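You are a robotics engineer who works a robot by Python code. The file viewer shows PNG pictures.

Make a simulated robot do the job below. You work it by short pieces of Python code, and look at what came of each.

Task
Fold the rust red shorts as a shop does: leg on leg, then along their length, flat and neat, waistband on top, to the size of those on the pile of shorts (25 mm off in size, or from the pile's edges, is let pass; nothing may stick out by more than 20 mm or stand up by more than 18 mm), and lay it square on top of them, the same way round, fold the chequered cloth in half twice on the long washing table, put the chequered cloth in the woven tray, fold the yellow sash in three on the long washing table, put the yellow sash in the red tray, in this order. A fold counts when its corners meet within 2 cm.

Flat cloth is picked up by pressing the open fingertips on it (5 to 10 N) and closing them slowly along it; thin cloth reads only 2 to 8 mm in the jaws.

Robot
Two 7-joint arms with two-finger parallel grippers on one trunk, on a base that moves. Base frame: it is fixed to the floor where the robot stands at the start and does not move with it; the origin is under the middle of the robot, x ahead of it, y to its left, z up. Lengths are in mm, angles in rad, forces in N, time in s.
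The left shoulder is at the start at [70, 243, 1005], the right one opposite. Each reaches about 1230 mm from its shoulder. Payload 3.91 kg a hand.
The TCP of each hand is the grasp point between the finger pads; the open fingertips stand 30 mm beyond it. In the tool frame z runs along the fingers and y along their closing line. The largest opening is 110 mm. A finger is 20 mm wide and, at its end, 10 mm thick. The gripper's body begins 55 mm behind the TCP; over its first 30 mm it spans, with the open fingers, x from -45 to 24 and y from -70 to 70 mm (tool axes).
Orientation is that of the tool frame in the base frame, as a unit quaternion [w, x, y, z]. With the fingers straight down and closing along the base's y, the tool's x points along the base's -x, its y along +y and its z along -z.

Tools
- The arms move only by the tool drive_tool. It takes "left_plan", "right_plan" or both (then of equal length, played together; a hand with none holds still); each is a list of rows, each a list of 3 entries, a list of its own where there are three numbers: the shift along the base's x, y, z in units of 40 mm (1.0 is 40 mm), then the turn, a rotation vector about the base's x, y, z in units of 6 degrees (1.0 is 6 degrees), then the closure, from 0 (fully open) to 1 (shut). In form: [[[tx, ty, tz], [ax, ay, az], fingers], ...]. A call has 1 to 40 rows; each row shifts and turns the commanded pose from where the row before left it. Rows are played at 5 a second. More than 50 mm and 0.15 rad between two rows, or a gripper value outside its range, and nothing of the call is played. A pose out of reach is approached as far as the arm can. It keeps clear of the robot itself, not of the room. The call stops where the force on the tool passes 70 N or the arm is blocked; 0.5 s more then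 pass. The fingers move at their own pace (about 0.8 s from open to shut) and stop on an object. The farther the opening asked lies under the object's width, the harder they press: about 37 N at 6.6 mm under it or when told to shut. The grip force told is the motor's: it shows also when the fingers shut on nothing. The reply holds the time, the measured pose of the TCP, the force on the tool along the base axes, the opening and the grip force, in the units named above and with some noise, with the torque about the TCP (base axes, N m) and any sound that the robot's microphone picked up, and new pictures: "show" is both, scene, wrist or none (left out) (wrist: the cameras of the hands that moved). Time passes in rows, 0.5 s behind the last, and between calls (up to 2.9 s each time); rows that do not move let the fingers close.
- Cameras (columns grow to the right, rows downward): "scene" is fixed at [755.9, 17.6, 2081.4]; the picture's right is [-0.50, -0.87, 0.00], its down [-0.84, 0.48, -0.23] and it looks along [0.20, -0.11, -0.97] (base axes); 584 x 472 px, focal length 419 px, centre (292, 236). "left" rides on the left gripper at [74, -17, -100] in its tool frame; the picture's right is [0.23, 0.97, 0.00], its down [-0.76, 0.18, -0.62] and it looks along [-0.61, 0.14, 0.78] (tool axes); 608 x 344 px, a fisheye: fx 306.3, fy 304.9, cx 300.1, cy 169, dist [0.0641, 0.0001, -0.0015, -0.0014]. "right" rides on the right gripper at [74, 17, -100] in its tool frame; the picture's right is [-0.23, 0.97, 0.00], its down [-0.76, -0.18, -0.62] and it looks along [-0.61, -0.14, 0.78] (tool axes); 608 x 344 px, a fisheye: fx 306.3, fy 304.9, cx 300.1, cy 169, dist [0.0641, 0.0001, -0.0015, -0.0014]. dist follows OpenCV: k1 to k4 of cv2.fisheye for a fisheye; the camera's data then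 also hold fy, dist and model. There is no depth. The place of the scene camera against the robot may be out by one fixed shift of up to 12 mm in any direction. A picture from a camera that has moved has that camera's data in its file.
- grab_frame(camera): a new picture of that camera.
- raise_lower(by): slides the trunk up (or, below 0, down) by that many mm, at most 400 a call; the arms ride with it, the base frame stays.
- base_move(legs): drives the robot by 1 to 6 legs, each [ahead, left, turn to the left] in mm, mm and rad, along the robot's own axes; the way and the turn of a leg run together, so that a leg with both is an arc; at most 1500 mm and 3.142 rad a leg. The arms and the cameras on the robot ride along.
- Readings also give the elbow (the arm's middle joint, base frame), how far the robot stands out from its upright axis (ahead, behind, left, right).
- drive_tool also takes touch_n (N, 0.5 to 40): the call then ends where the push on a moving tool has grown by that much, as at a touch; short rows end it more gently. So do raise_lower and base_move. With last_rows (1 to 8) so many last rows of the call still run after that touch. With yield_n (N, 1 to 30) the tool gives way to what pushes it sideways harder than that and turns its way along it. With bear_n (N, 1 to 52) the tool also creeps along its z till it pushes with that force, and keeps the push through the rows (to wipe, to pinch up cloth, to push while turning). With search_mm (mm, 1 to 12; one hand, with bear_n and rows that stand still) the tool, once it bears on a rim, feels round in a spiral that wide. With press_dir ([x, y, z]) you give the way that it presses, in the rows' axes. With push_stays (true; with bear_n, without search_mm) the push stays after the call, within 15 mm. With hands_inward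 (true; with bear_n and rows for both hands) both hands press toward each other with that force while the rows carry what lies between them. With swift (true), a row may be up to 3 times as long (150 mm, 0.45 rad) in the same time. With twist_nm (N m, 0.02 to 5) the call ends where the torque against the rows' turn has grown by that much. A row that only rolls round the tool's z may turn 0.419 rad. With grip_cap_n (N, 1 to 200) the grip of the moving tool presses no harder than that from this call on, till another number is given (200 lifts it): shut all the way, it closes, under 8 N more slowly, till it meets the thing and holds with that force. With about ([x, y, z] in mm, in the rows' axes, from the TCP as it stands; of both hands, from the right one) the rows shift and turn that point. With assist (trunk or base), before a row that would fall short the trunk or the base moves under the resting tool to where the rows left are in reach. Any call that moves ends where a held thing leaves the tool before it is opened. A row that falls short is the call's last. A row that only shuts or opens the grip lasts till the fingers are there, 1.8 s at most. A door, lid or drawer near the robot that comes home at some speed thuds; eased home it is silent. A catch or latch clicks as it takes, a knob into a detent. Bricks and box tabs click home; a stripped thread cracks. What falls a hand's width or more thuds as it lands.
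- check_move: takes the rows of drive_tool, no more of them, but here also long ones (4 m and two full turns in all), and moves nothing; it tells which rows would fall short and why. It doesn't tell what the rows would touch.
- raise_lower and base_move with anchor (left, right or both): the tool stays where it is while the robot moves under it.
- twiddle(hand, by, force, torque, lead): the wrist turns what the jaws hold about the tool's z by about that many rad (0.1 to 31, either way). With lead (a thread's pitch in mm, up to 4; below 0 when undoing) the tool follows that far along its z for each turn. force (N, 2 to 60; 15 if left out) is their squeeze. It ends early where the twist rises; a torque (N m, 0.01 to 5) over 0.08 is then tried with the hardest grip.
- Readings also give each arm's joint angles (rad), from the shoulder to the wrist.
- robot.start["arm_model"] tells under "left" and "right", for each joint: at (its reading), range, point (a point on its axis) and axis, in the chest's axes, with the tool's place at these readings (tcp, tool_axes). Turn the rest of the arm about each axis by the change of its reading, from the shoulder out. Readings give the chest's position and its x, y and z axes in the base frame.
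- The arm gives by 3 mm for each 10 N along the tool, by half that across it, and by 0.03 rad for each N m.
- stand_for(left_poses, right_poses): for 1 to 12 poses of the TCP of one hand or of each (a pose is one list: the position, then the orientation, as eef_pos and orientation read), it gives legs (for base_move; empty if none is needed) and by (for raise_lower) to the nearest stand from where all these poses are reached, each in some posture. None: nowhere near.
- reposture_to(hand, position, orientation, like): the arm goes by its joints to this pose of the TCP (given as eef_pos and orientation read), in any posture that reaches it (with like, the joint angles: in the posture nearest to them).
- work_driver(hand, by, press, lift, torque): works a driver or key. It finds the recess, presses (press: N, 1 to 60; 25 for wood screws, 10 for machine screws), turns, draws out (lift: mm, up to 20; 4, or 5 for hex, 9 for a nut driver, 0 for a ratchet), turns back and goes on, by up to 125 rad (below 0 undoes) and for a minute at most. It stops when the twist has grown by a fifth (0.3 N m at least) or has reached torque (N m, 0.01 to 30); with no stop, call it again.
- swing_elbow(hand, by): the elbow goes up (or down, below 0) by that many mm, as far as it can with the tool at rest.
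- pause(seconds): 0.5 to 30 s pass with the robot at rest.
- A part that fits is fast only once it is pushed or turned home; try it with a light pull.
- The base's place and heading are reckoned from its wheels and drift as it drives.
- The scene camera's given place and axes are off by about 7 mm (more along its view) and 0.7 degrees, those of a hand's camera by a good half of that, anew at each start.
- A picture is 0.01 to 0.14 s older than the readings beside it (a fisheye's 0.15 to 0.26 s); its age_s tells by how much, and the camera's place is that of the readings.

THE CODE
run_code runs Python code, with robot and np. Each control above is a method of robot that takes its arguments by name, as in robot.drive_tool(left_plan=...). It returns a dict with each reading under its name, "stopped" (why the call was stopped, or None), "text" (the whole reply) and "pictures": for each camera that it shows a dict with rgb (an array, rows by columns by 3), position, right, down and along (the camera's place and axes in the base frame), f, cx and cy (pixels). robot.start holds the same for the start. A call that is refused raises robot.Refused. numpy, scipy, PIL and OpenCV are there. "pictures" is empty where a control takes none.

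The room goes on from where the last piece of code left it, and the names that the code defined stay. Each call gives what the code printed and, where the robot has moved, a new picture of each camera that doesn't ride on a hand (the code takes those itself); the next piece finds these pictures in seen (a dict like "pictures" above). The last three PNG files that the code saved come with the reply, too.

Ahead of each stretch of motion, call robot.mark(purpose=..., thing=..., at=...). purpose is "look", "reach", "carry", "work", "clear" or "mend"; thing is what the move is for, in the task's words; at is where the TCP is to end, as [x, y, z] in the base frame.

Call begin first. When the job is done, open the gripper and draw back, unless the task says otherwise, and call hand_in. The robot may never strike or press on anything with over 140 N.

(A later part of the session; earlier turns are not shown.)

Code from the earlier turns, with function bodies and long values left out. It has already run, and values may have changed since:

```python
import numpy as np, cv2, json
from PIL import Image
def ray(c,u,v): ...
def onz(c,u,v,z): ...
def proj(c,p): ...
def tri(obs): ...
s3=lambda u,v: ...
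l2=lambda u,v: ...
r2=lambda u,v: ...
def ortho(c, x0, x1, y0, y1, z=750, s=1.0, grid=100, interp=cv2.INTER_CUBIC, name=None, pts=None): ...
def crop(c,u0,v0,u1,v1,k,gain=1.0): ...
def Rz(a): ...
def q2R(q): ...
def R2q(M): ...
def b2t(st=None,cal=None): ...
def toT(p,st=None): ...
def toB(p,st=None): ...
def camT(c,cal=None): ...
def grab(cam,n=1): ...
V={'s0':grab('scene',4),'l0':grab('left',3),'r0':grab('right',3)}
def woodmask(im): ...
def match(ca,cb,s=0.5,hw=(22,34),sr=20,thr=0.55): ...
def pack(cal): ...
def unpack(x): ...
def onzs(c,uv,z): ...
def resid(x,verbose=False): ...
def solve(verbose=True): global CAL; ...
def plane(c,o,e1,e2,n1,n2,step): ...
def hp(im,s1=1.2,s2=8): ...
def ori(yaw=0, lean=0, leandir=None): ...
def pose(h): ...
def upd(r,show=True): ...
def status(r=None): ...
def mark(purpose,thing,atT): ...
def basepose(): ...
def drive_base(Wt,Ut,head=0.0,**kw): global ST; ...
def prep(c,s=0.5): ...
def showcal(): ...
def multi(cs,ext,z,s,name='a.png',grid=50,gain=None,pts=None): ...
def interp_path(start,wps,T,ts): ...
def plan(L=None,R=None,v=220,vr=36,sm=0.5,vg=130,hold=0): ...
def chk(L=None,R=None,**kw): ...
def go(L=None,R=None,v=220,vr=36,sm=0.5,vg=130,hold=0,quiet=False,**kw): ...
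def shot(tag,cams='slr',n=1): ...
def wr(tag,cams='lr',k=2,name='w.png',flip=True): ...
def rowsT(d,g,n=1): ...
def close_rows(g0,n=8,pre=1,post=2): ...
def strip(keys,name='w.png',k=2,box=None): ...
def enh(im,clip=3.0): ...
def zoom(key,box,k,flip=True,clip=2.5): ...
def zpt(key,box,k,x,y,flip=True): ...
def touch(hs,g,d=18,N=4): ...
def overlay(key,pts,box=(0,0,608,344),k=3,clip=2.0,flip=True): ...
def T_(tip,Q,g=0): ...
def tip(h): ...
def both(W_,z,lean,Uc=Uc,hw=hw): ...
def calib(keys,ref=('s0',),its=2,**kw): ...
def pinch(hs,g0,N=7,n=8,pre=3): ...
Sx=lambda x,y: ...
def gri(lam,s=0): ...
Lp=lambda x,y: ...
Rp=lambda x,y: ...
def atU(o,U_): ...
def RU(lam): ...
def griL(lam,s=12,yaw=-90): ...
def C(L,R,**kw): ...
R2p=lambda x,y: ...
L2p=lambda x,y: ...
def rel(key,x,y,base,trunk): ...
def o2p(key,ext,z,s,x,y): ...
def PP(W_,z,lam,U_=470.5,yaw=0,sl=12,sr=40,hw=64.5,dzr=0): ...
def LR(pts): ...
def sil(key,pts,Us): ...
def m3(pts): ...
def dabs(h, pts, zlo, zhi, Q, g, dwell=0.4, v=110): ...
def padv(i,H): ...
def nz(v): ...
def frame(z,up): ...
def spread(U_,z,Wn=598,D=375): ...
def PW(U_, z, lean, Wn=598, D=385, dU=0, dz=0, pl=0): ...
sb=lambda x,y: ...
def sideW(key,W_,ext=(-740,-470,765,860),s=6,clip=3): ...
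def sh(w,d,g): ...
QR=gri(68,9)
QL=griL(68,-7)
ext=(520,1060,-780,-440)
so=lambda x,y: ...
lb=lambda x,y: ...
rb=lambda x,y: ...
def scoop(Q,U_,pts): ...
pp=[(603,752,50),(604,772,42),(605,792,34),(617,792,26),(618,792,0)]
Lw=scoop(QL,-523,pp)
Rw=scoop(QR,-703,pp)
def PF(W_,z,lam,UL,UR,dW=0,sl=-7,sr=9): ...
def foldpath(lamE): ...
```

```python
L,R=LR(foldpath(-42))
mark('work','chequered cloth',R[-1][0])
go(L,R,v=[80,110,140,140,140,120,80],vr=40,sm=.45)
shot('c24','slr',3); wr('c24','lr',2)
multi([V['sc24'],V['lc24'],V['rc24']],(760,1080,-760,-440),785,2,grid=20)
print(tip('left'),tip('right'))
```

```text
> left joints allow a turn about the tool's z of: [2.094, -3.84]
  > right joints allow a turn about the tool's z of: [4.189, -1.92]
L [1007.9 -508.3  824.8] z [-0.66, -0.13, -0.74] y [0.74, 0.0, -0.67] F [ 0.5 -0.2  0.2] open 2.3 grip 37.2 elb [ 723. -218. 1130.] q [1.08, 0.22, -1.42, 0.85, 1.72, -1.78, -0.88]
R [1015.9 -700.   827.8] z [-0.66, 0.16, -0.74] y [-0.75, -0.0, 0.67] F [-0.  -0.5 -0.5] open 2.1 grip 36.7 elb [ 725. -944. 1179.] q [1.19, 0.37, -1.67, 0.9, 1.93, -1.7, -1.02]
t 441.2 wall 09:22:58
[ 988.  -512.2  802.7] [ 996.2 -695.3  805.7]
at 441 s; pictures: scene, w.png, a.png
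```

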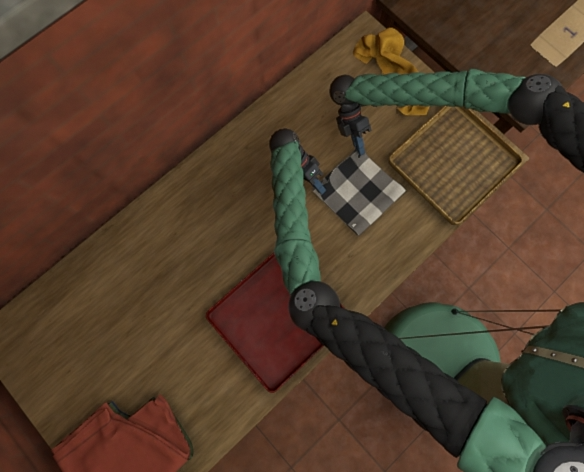

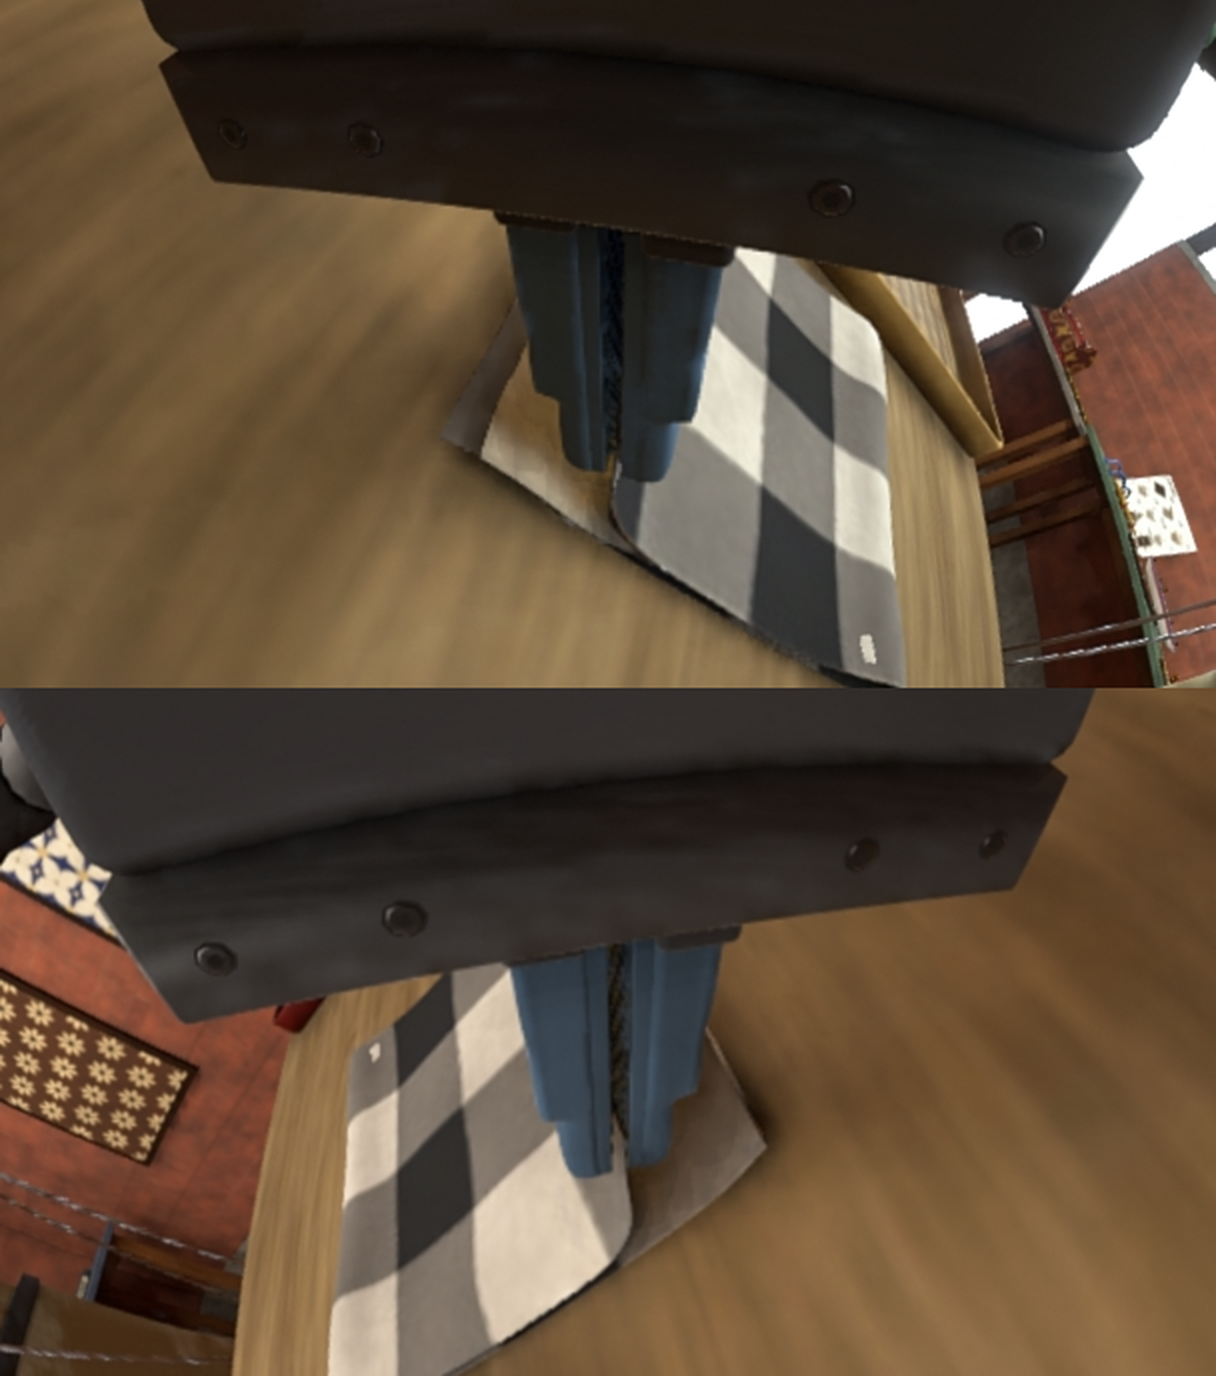

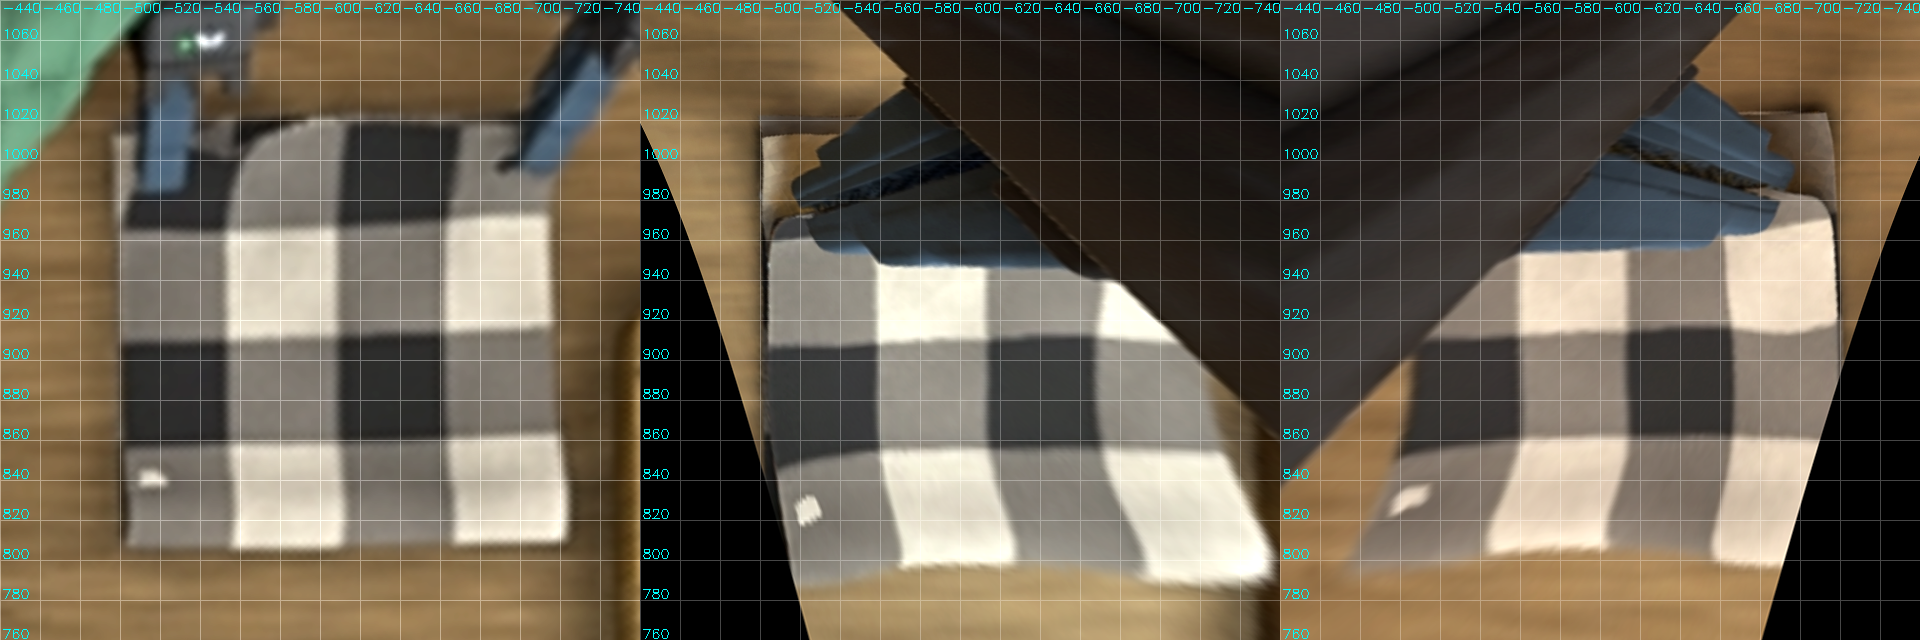

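```python
a0,b0=PF(992,803,-42,-512,-696,8)
Lw=[sh(a0,[0,0,0],0),sh(a0,[0,0,0],20),sh(a0,[42,0,3],22)]
Rw=[sh(b0,[0,0,0],0),sh(b0,[0,0,0],20),sh(b0,[42,0,3],22)]
def PG(W_,z,lam,g,UL=-527,UR=-692,dW=2): return T_([W_,UL,z],griL(lam,-4),g),T_([W_+dW,UR,z],gri(lam,6),g)
L2,R2=LR([PG(1025,850,-36,26,-515,-695,6),PG(910,885,-16,34,-522,-693),PG(812,845,4,40)])
if C(Lw+L2,Rw+R2):
    mark('clear','chequered cloth',Rw[-1][0])
    go(Lw,Rw,v=[30,50,60],vg=50,sm=.25,quiet=True)
    mark('reach','chequered cloth',R2[-1][0])
    go(L2,R2,v=[130,180,150],vr=40,sm=.4)
    shot('c25','slr',3); wr('c25','lr',2)
    multi([V['sc25'],V['lc25'],V['rc25']],(760,1080,-760,-440),785,2,grid=20)
```

```text
every row is in reach 
  > left joints allow a turn about the tool's z of: [3.142, -4.189]
  > right joints allow a turn about the tool's z of: [3.491, -2.967]
L [ 810.  -526.7  876.6] z [0.07, -0.07, -1.0] y [1.0, -0.0, 0.07] F [0.  1.4 0. ] open 39.4 grip 0.0 elb [ 665.  -32. 1152.] q [1.08, 0.58, -1.6, 1.93, 1.01, -1.36, -0.18]
R [ 811.5 -697.5  875. ] z [0.07, 0.1, -0.99] y [-1.0, -0.0, -0.07] F [ 0.8 -0.1  0.6] open 39.3 grip 0.0 elb [  619. -1154.  1244.] q [1.25, 0.82, -1.81, 2.0, 1.11, -1.13, -0.28]
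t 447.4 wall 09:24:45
at 447 s; pictures: scene, w.png, a.png
```

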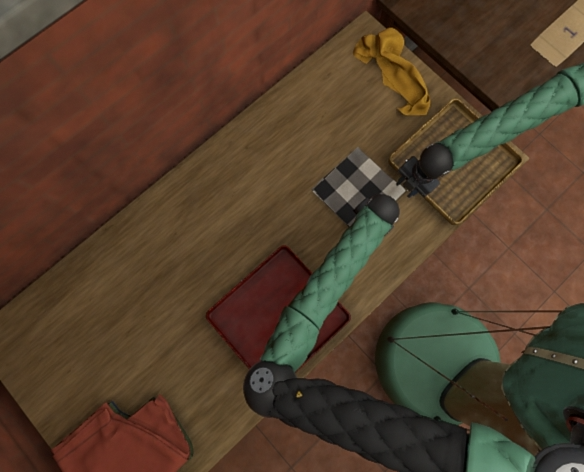

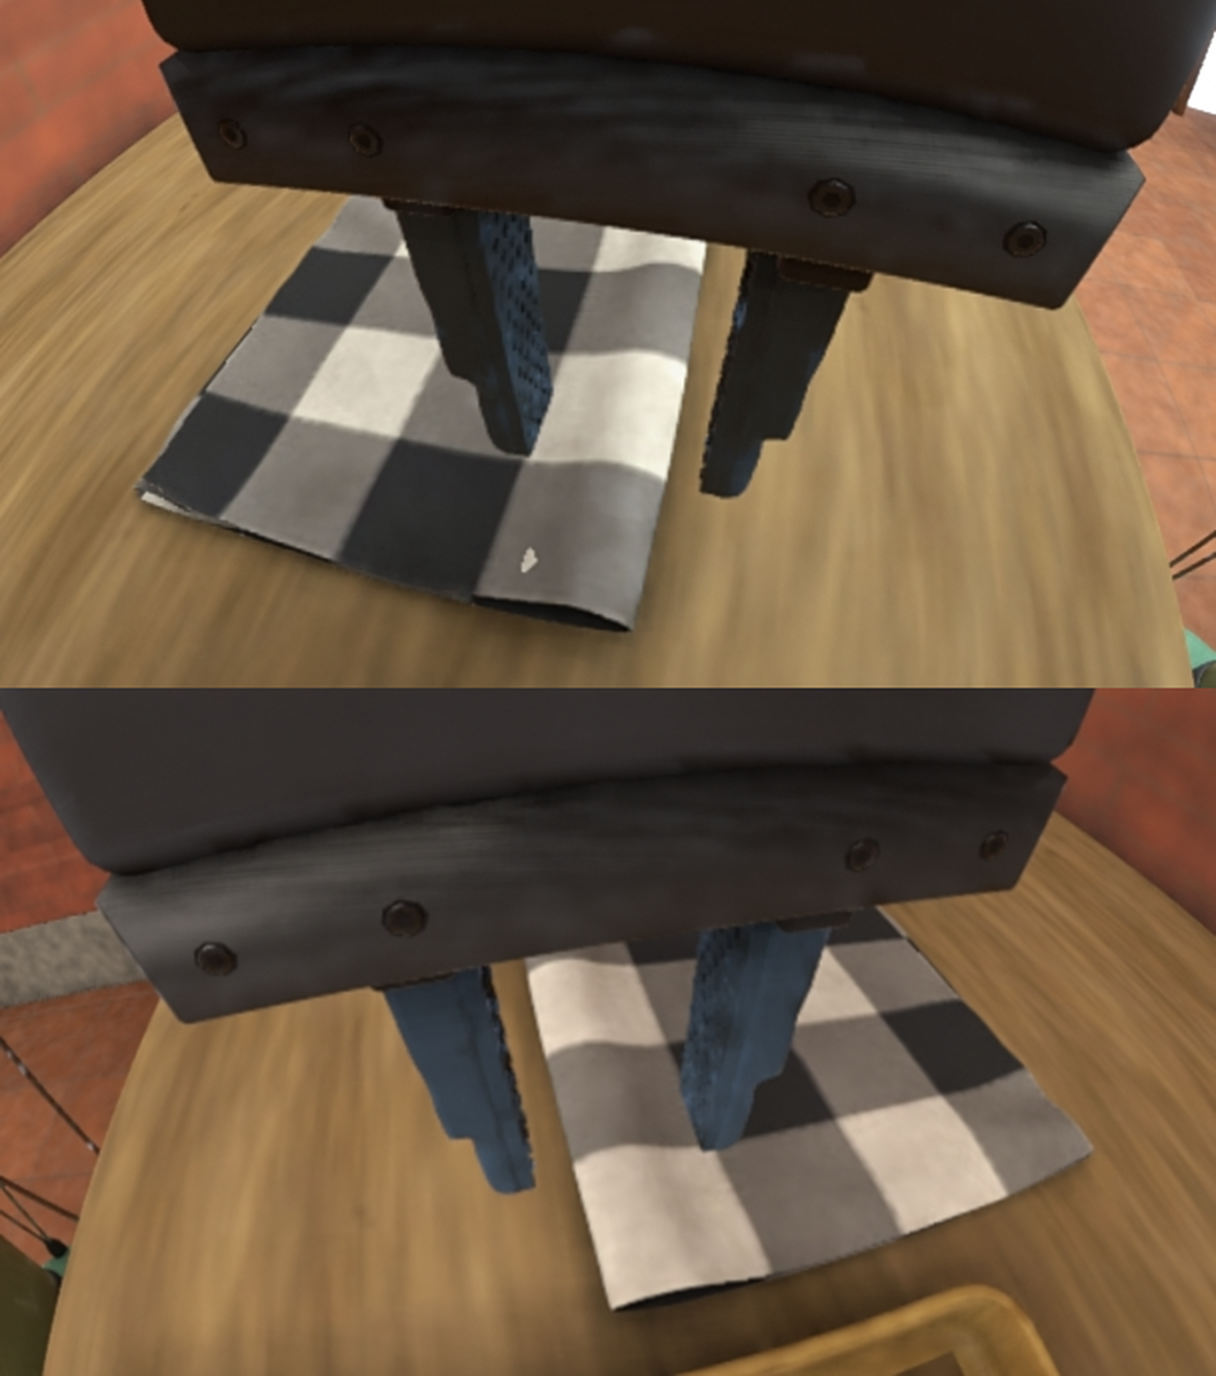

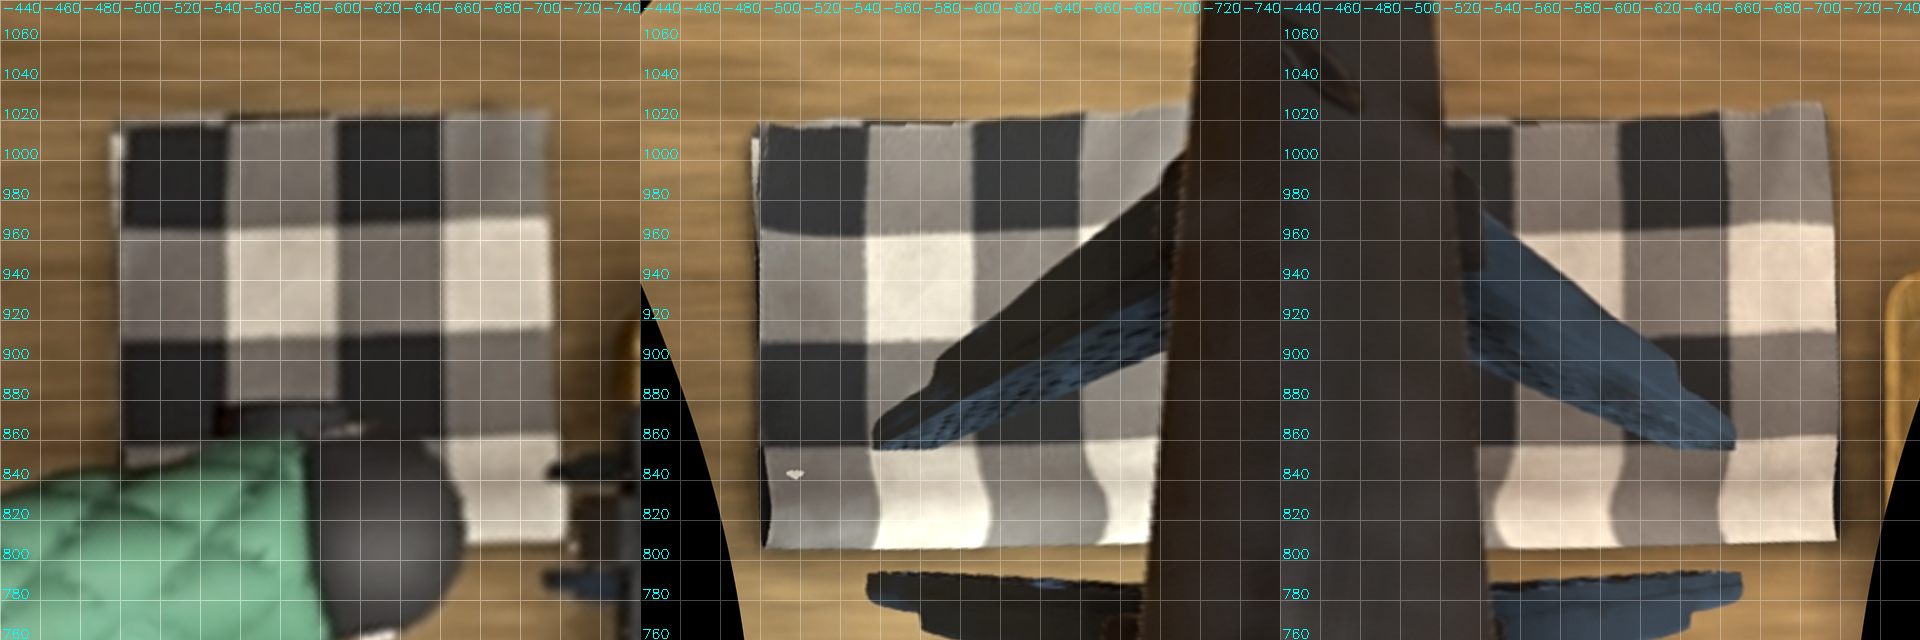

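```python
def PG(W_,z,lam,g,UL=-527,UR=-692,dW=2,sl=-4,sr=6): return T_([W_,UL,z],griL(lam,sl),g),T_([W_+dW,UR,z],gri(lam,sr),g)
L,R=LR([PG(824,812,1,22,sl=-2,sr=3),PG(826,787,0,20,sl=-2,sr=3)])
mark('reach','chequered cloth',R[-1][0])
go(L,R,v=[110,60],sm=.3,quiet=True)
def slide(d,g,n,pre=3):
    M,t=b2t(); s=np.linspace(0,1,n+1); w=np.minimum(np.minimum(np.arange(n)+.7,n-np.arange(n)-.3),2.5); w/=w.sum()
    return rowsT([0,0,0],g,pre)+[[(M.T@np.array(d,float)*x/40).tolist(),[0,0,0],1-g/110] for x in w]
mark('carry','chequered cloth',R[-1][0]+[-224,0,0])
rows=slide([-224,0,0],20,17)
r=upd(robot.drive_tool(left_plan=rows,right_plan=rows,bear_n=4),False); status(r)
shot('c26','slr',2); wr('c26','lr',2)
multi([V['sc26'],V['lc26'],V['rc26']],(540,860,-760,-440),785,2,grid=20)
print(tip('left'),tip('right'))
```

```text
> left joints allow a turn about the tool's z of: [3.665, -4.189]
  > right joints allow a turn about the tool's z of: [4.363, -3.316]
L [ 604.4 -525.7  813.7] z [0.0, -0.04, -1.0] y [1.0, 0.0, 0.0] F [ 0.9 -0.4  2.8] open 19.7 grip 0.4 elb [ 612.  -21. 1077.] q [0.89, 0.61, -1.71, 2.17, 0.79, -1.44, 0.08]
R [ 605.4 -689.8  813.9] z [0.0, 0.05, -1.0] y [-1.0, -0.0, -0.0] F [ 1.1 -0.3  5.2] open 20.8 grip 0.7 elb [  564. -1170.  1172.] q [1.05, 0.86, -1.9, 2.25, 0.8, -1.23, -0.0]
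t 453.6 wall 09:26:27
[ 604.5 -526.8  783.7] [ 605.5 -688.2  783.9]
at 454 s; pictures: scene, w.png, a.png
```

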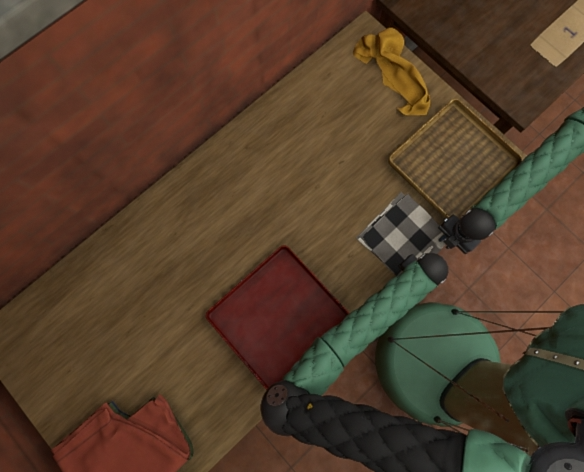

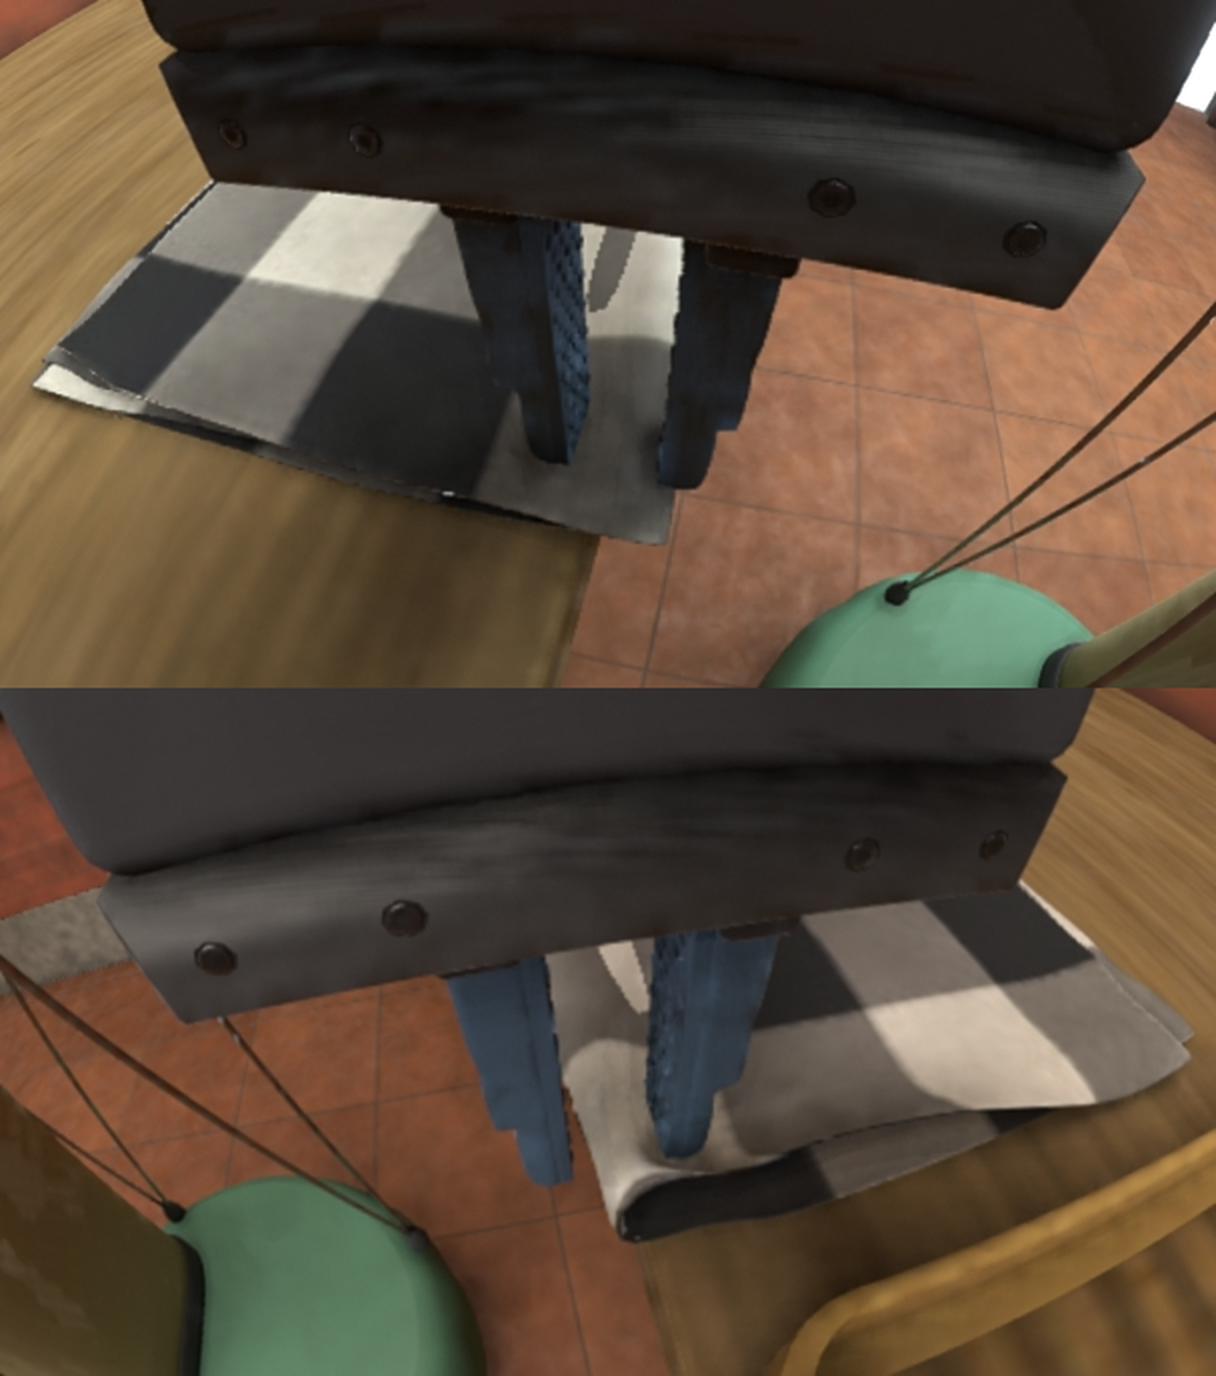

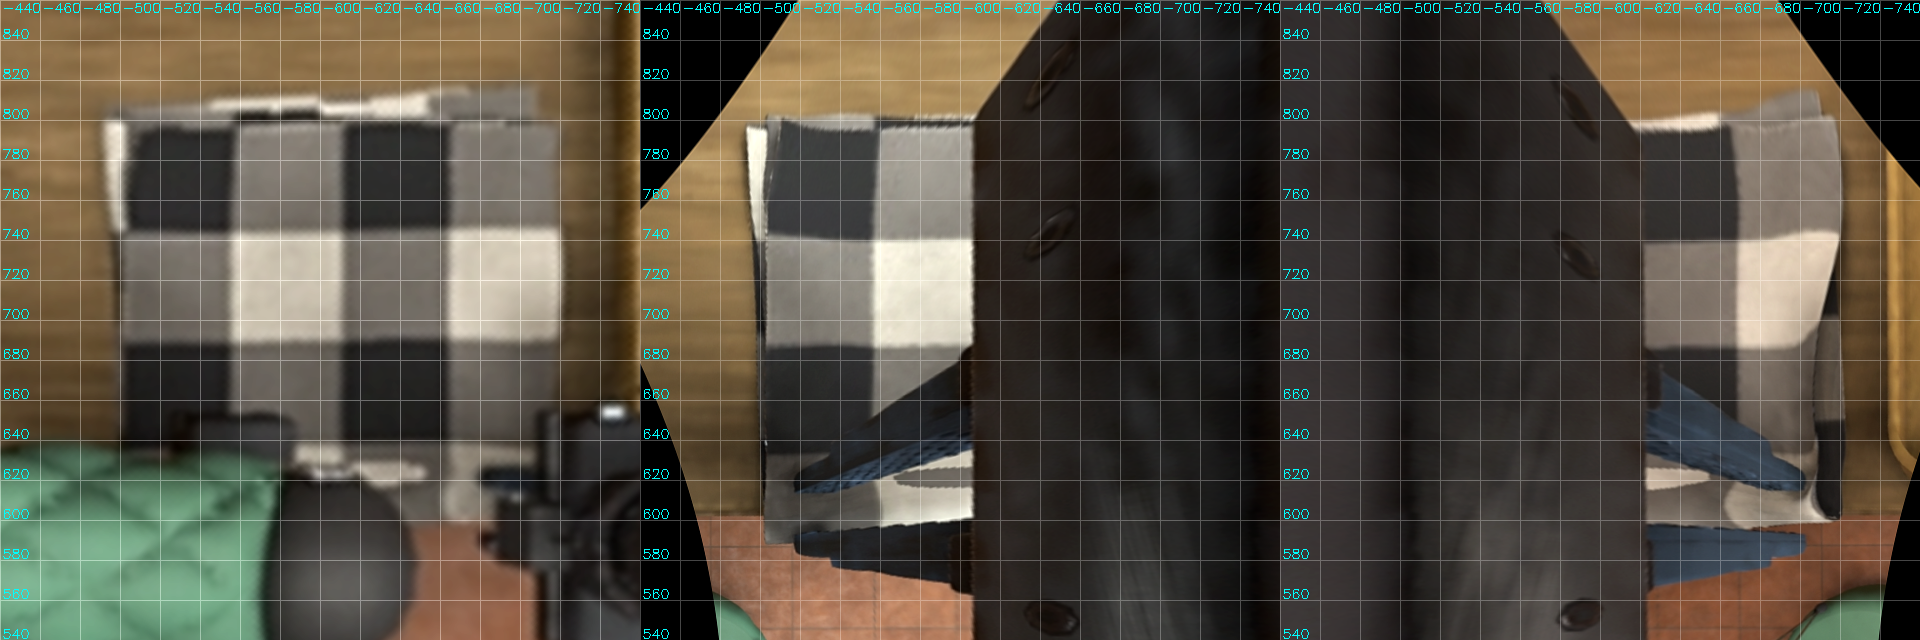

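```python
def PG2(W_,z,lam,g,UL=-520,UR=-696): return T_([W_,UL,z],griL(lam,-7),g),T_([W_,UR,z],gri(lam,9),g)
pl,Ql=pose('left'); pr,Qr=pose('right')
L,R=LR([((pl+[3,0,10],Ql,20),(pr+[5,0,10],Qr,20)),PG2(585,815,20,30,-524,-691),PG2(570,795,50,46),PG2(576,775,72,50)])
if C(L,R):
    mark('reach','chequered cloth',R[-1][0])
    go(L,R,v=[50,100,100,100],vr=41,sm=.35)
    shot('c27','slr',3); wr('c27','lr',2)
    multi([V['sc27']],(540,860,-760,-440),785,4,grid=20)
```

```text
every row is in reach 
  > left joints allow a turn about the tool's z of: [3.665, -2.967]
  > right joints allow a turn about the tool's z of: [2.793, -3.665]
L [ 546.6 -516.2  784.8] z [0.94, -0.12, -0.31] y [0.31, -0.0, 0.95] F [-1.   0.1  0.2] open 50.6 grip 0.0 elb [518. -36. 985.] q [0.64, 0.56, -2.05, 2.11, -0.87, -1.72, 0.31]
R [ 547.4 -702.7  780.5] z [0.94, 0.15, -0.3] y [-0.31, 0.0, -0.95] F [ 0.2 -0.3  0.2] open 55.7 grip 0.0 elb [  445. -1177.  1060.] q [0.62, 0.87, -2.04, 2.17, -1.02, -1.49, 0.43]
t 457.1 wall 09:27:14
at 457 s; pictures: scene, w.png, a.png
```

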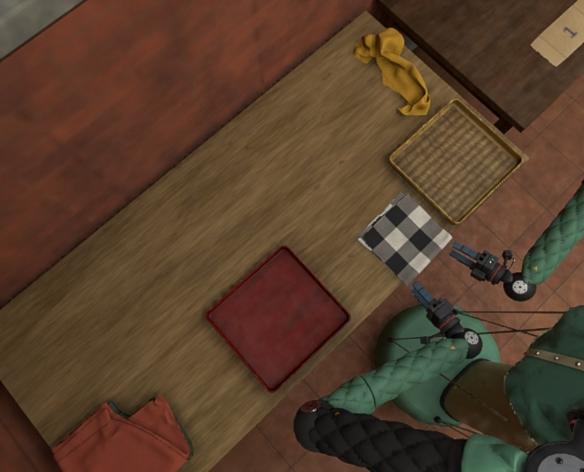

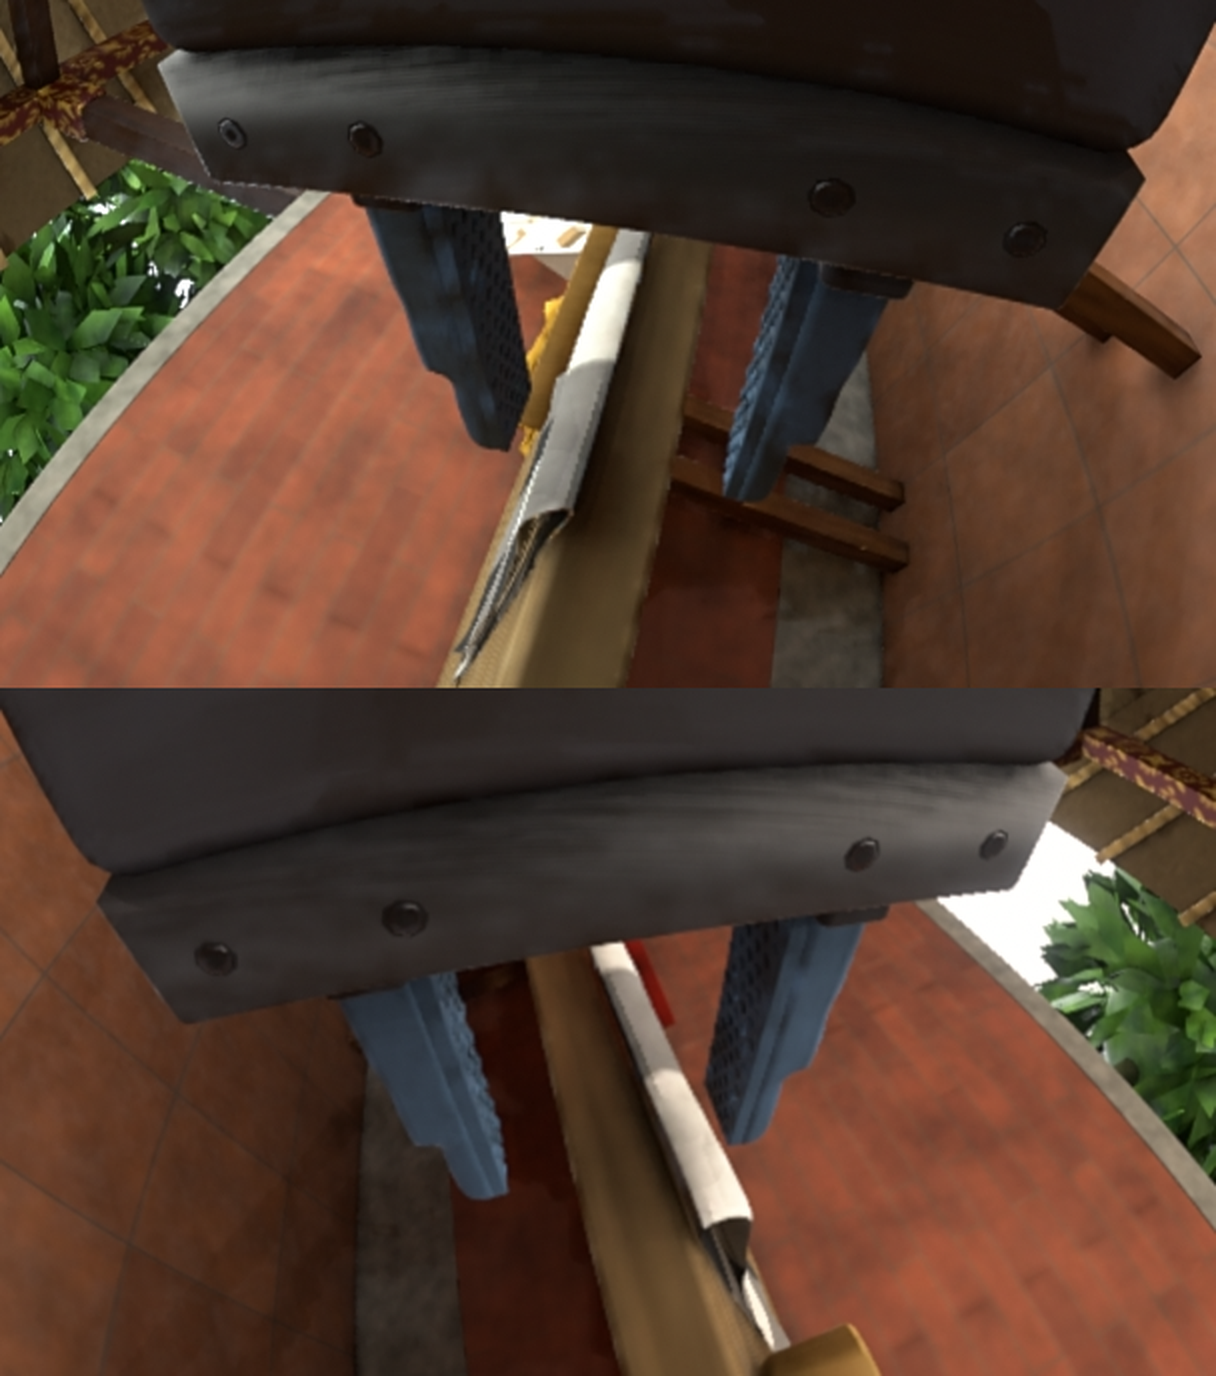

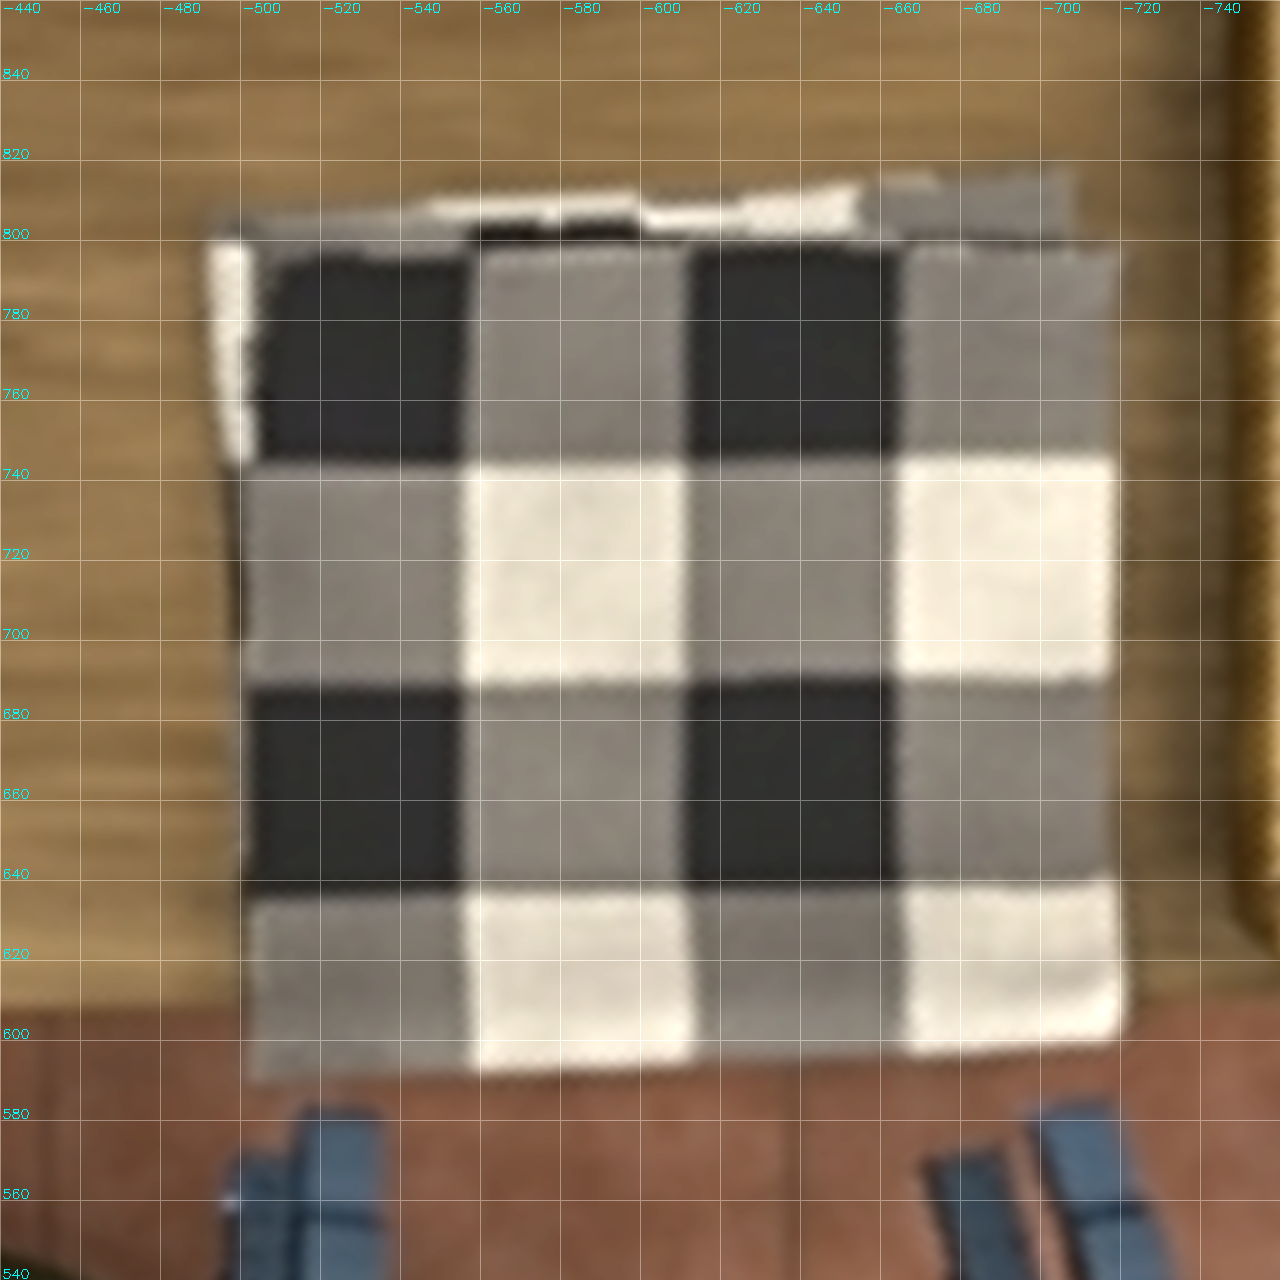

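```python
QL=griL(72,-7);QR=gri(72,9)
Lw=scoop(QL,-521,[(603,760,44),(604,775,38),(605,791,32),(608,791.5,26),(608,791.5,0)])
Rw=scoop(QR,-698,[(604,760,44),(605.5,775,40),(607,791,36),(617,791.5,30),(617,791.5,0)])
mark('reach','chequered cloth',Rw[-1][0])
go(Lw,Rw,v=[70,45,35,25,30],vg=45,sm=.25,hold=1)
shot('c28','slr',2)
Image.fromarray(np.hstack([zoom('lc28',(220,130,400,330),5),zoom('rc28',(220,130,400,330),5)])).save('w.png')
multi([V['sc28']],(540,860,-760,-440),788,3,grid=20)
print(tip('left'),tip('right'))
```

```text
> left joints allow a turn about the tool's z of: [3.665, -2.967]
  > right joints allow a turn about the tool's z of: [2.793, -3.665]
L [ 582.5 -517.4  800.7] z [0.95, -0.13, -0.3] y [0.3, 0.01, 0.95] F [2.6 1.5 8.1] open 3.9 grip 37.3 elb [532. -31. 998.] q [0.67, 0.58, -2.01, 2.13, -0.84, -1.68, 0.3]
R [ 587.7 -703.3  801.5] z [0.94, 0.16, -0.31] y [-0.31, 0.0, -0.95] F [ 0.5 -0.2  3.2] open 5.4 grip 8.8 elb [  464. -1180.  1078.] q [0.67, 0.88, -2.01, 2.2, -0.95, -1.45, 0.41]
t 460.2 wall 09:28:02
[ 610.9 -521.2  791.8] [ 615.9 -698.6  792.3]
at 460 s; pictures: scene, w.png, a.png
```

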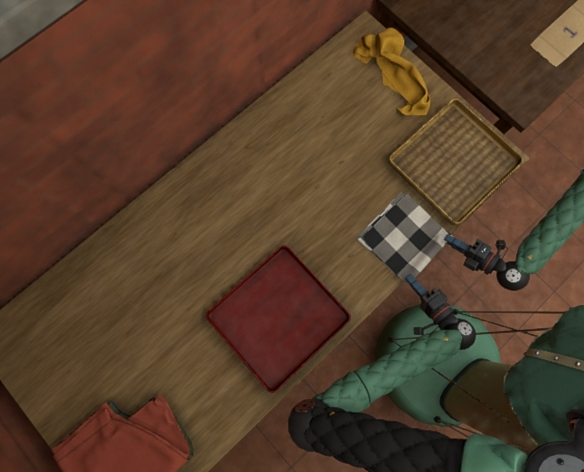

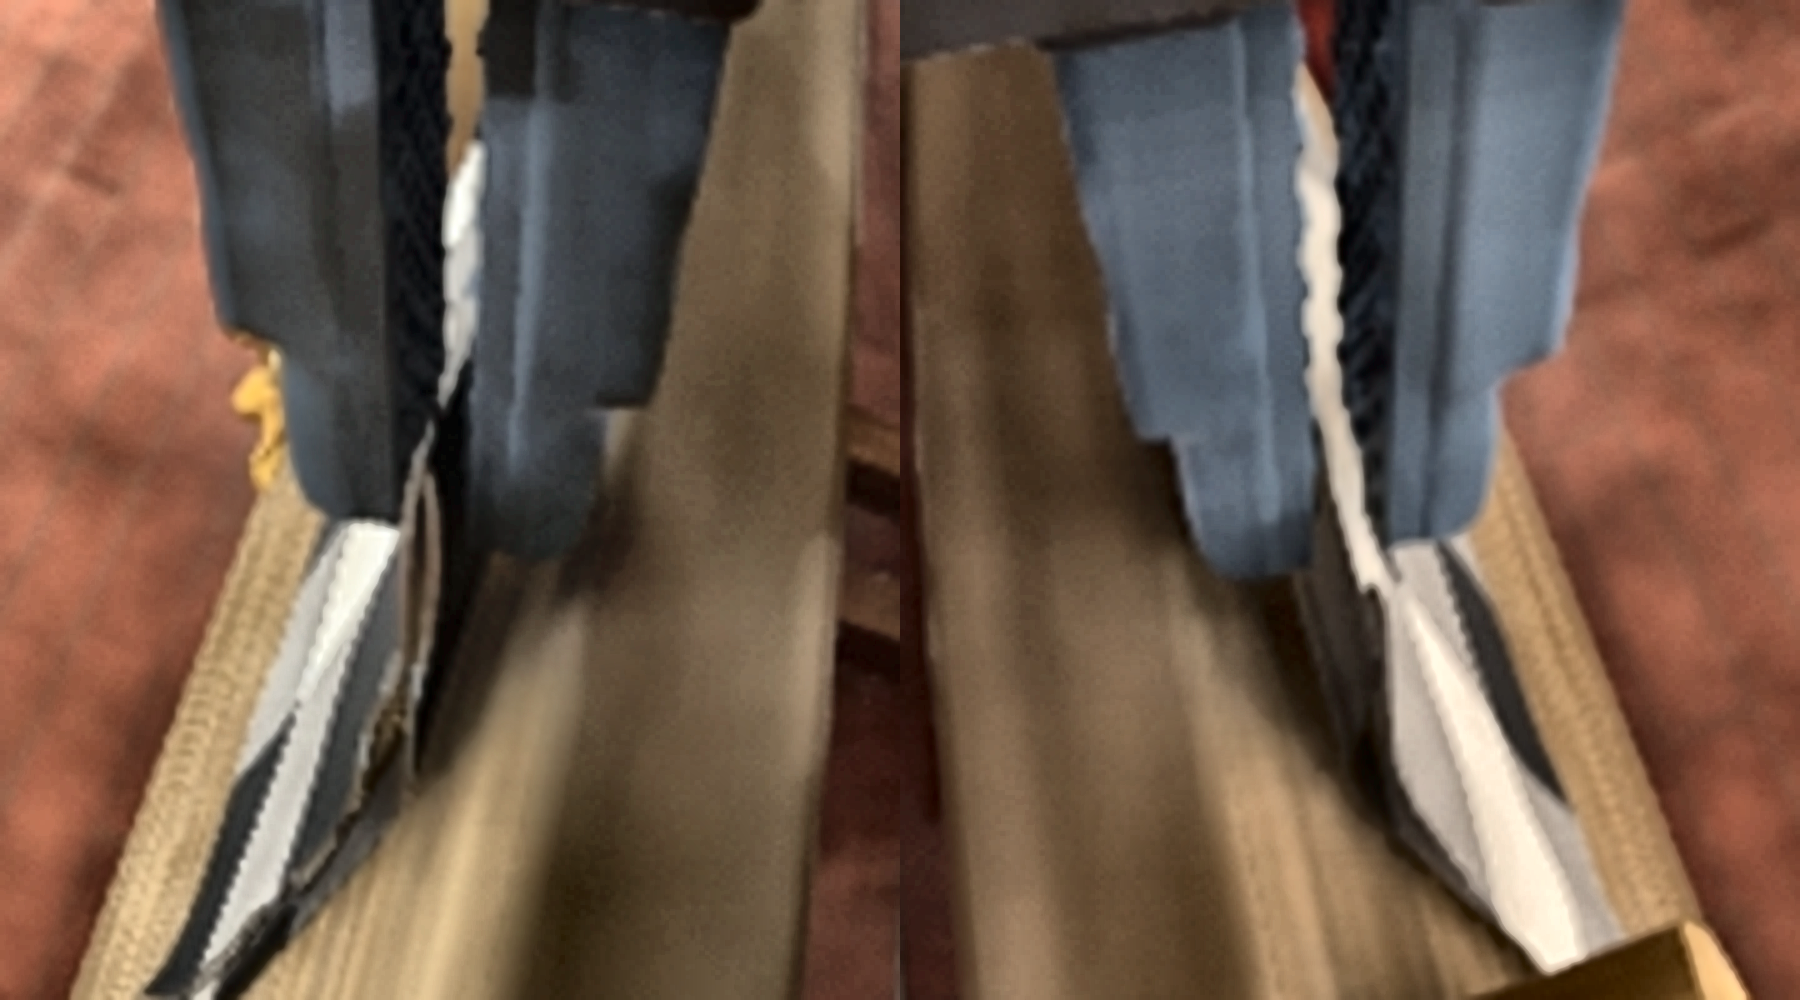

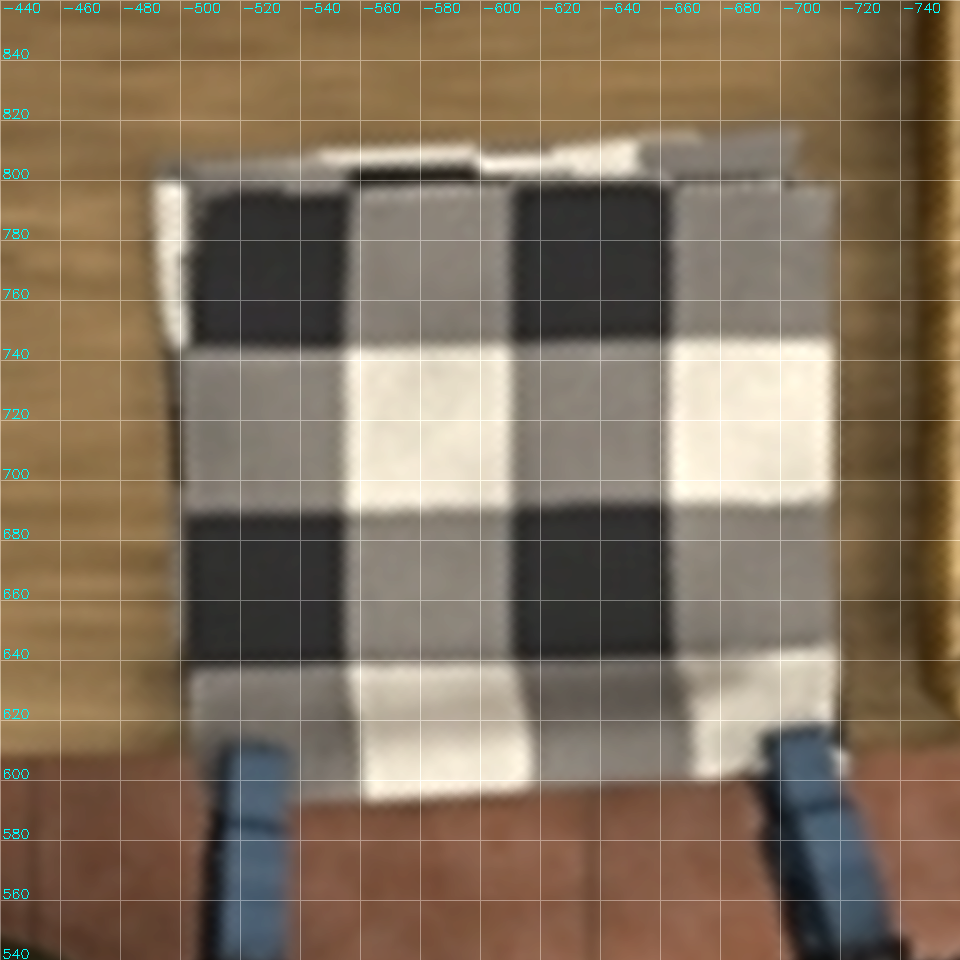

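```python
def PH(W_,z,lam,Uc_,hw_=89,g=0,sl=-7,sr=9): return T_([W_,Uc_+hw_,z],griL(lam,sl),g),T_([W_+2,Uc_-hw_,z],gri(lam,sr),g)
A_=[PH(606,815,68,-610),PH(612,900,42,-610),PH(625,985,16,-612),PH(615,1040,4,-690),PH(590,1030,0,-840,sl=-4,sr=5),PH(582,998,0,-923,sl=-4,sr=5)]
B_=[PH(650,985,-8,-923,sl=-4,sr=5),PH(735,940,-18,-923,sl=-4,sr=5),PH(790,860,-25,-923,sl=-4,sr=5),PH(825,812,-25,-923,sl=-4,sr=5),PH(862,802,-25,-923,sl=-4,sr=5)]
if C(*LR(A_+B_)):
    mark('carry','chequered cloth',A_[-1][1][0])
    go(*LR(A_),v=[80,140,150,160,160,110],vr=40,sm=.7)
    shot('c29','slr',1); wr('c29','lr',2)
```

```text
right hand would fall short: row 6, 7, 8, 9, 10, 11, 12, 13, 14 (row 6: joint 4 at its end (1 is at the shoulder); short by 18.0 mm and 0.087 rad; another posture of the arm reaches the last pose [ 597.4 -704.   932. ]
at 460 s; pictures: scene
```

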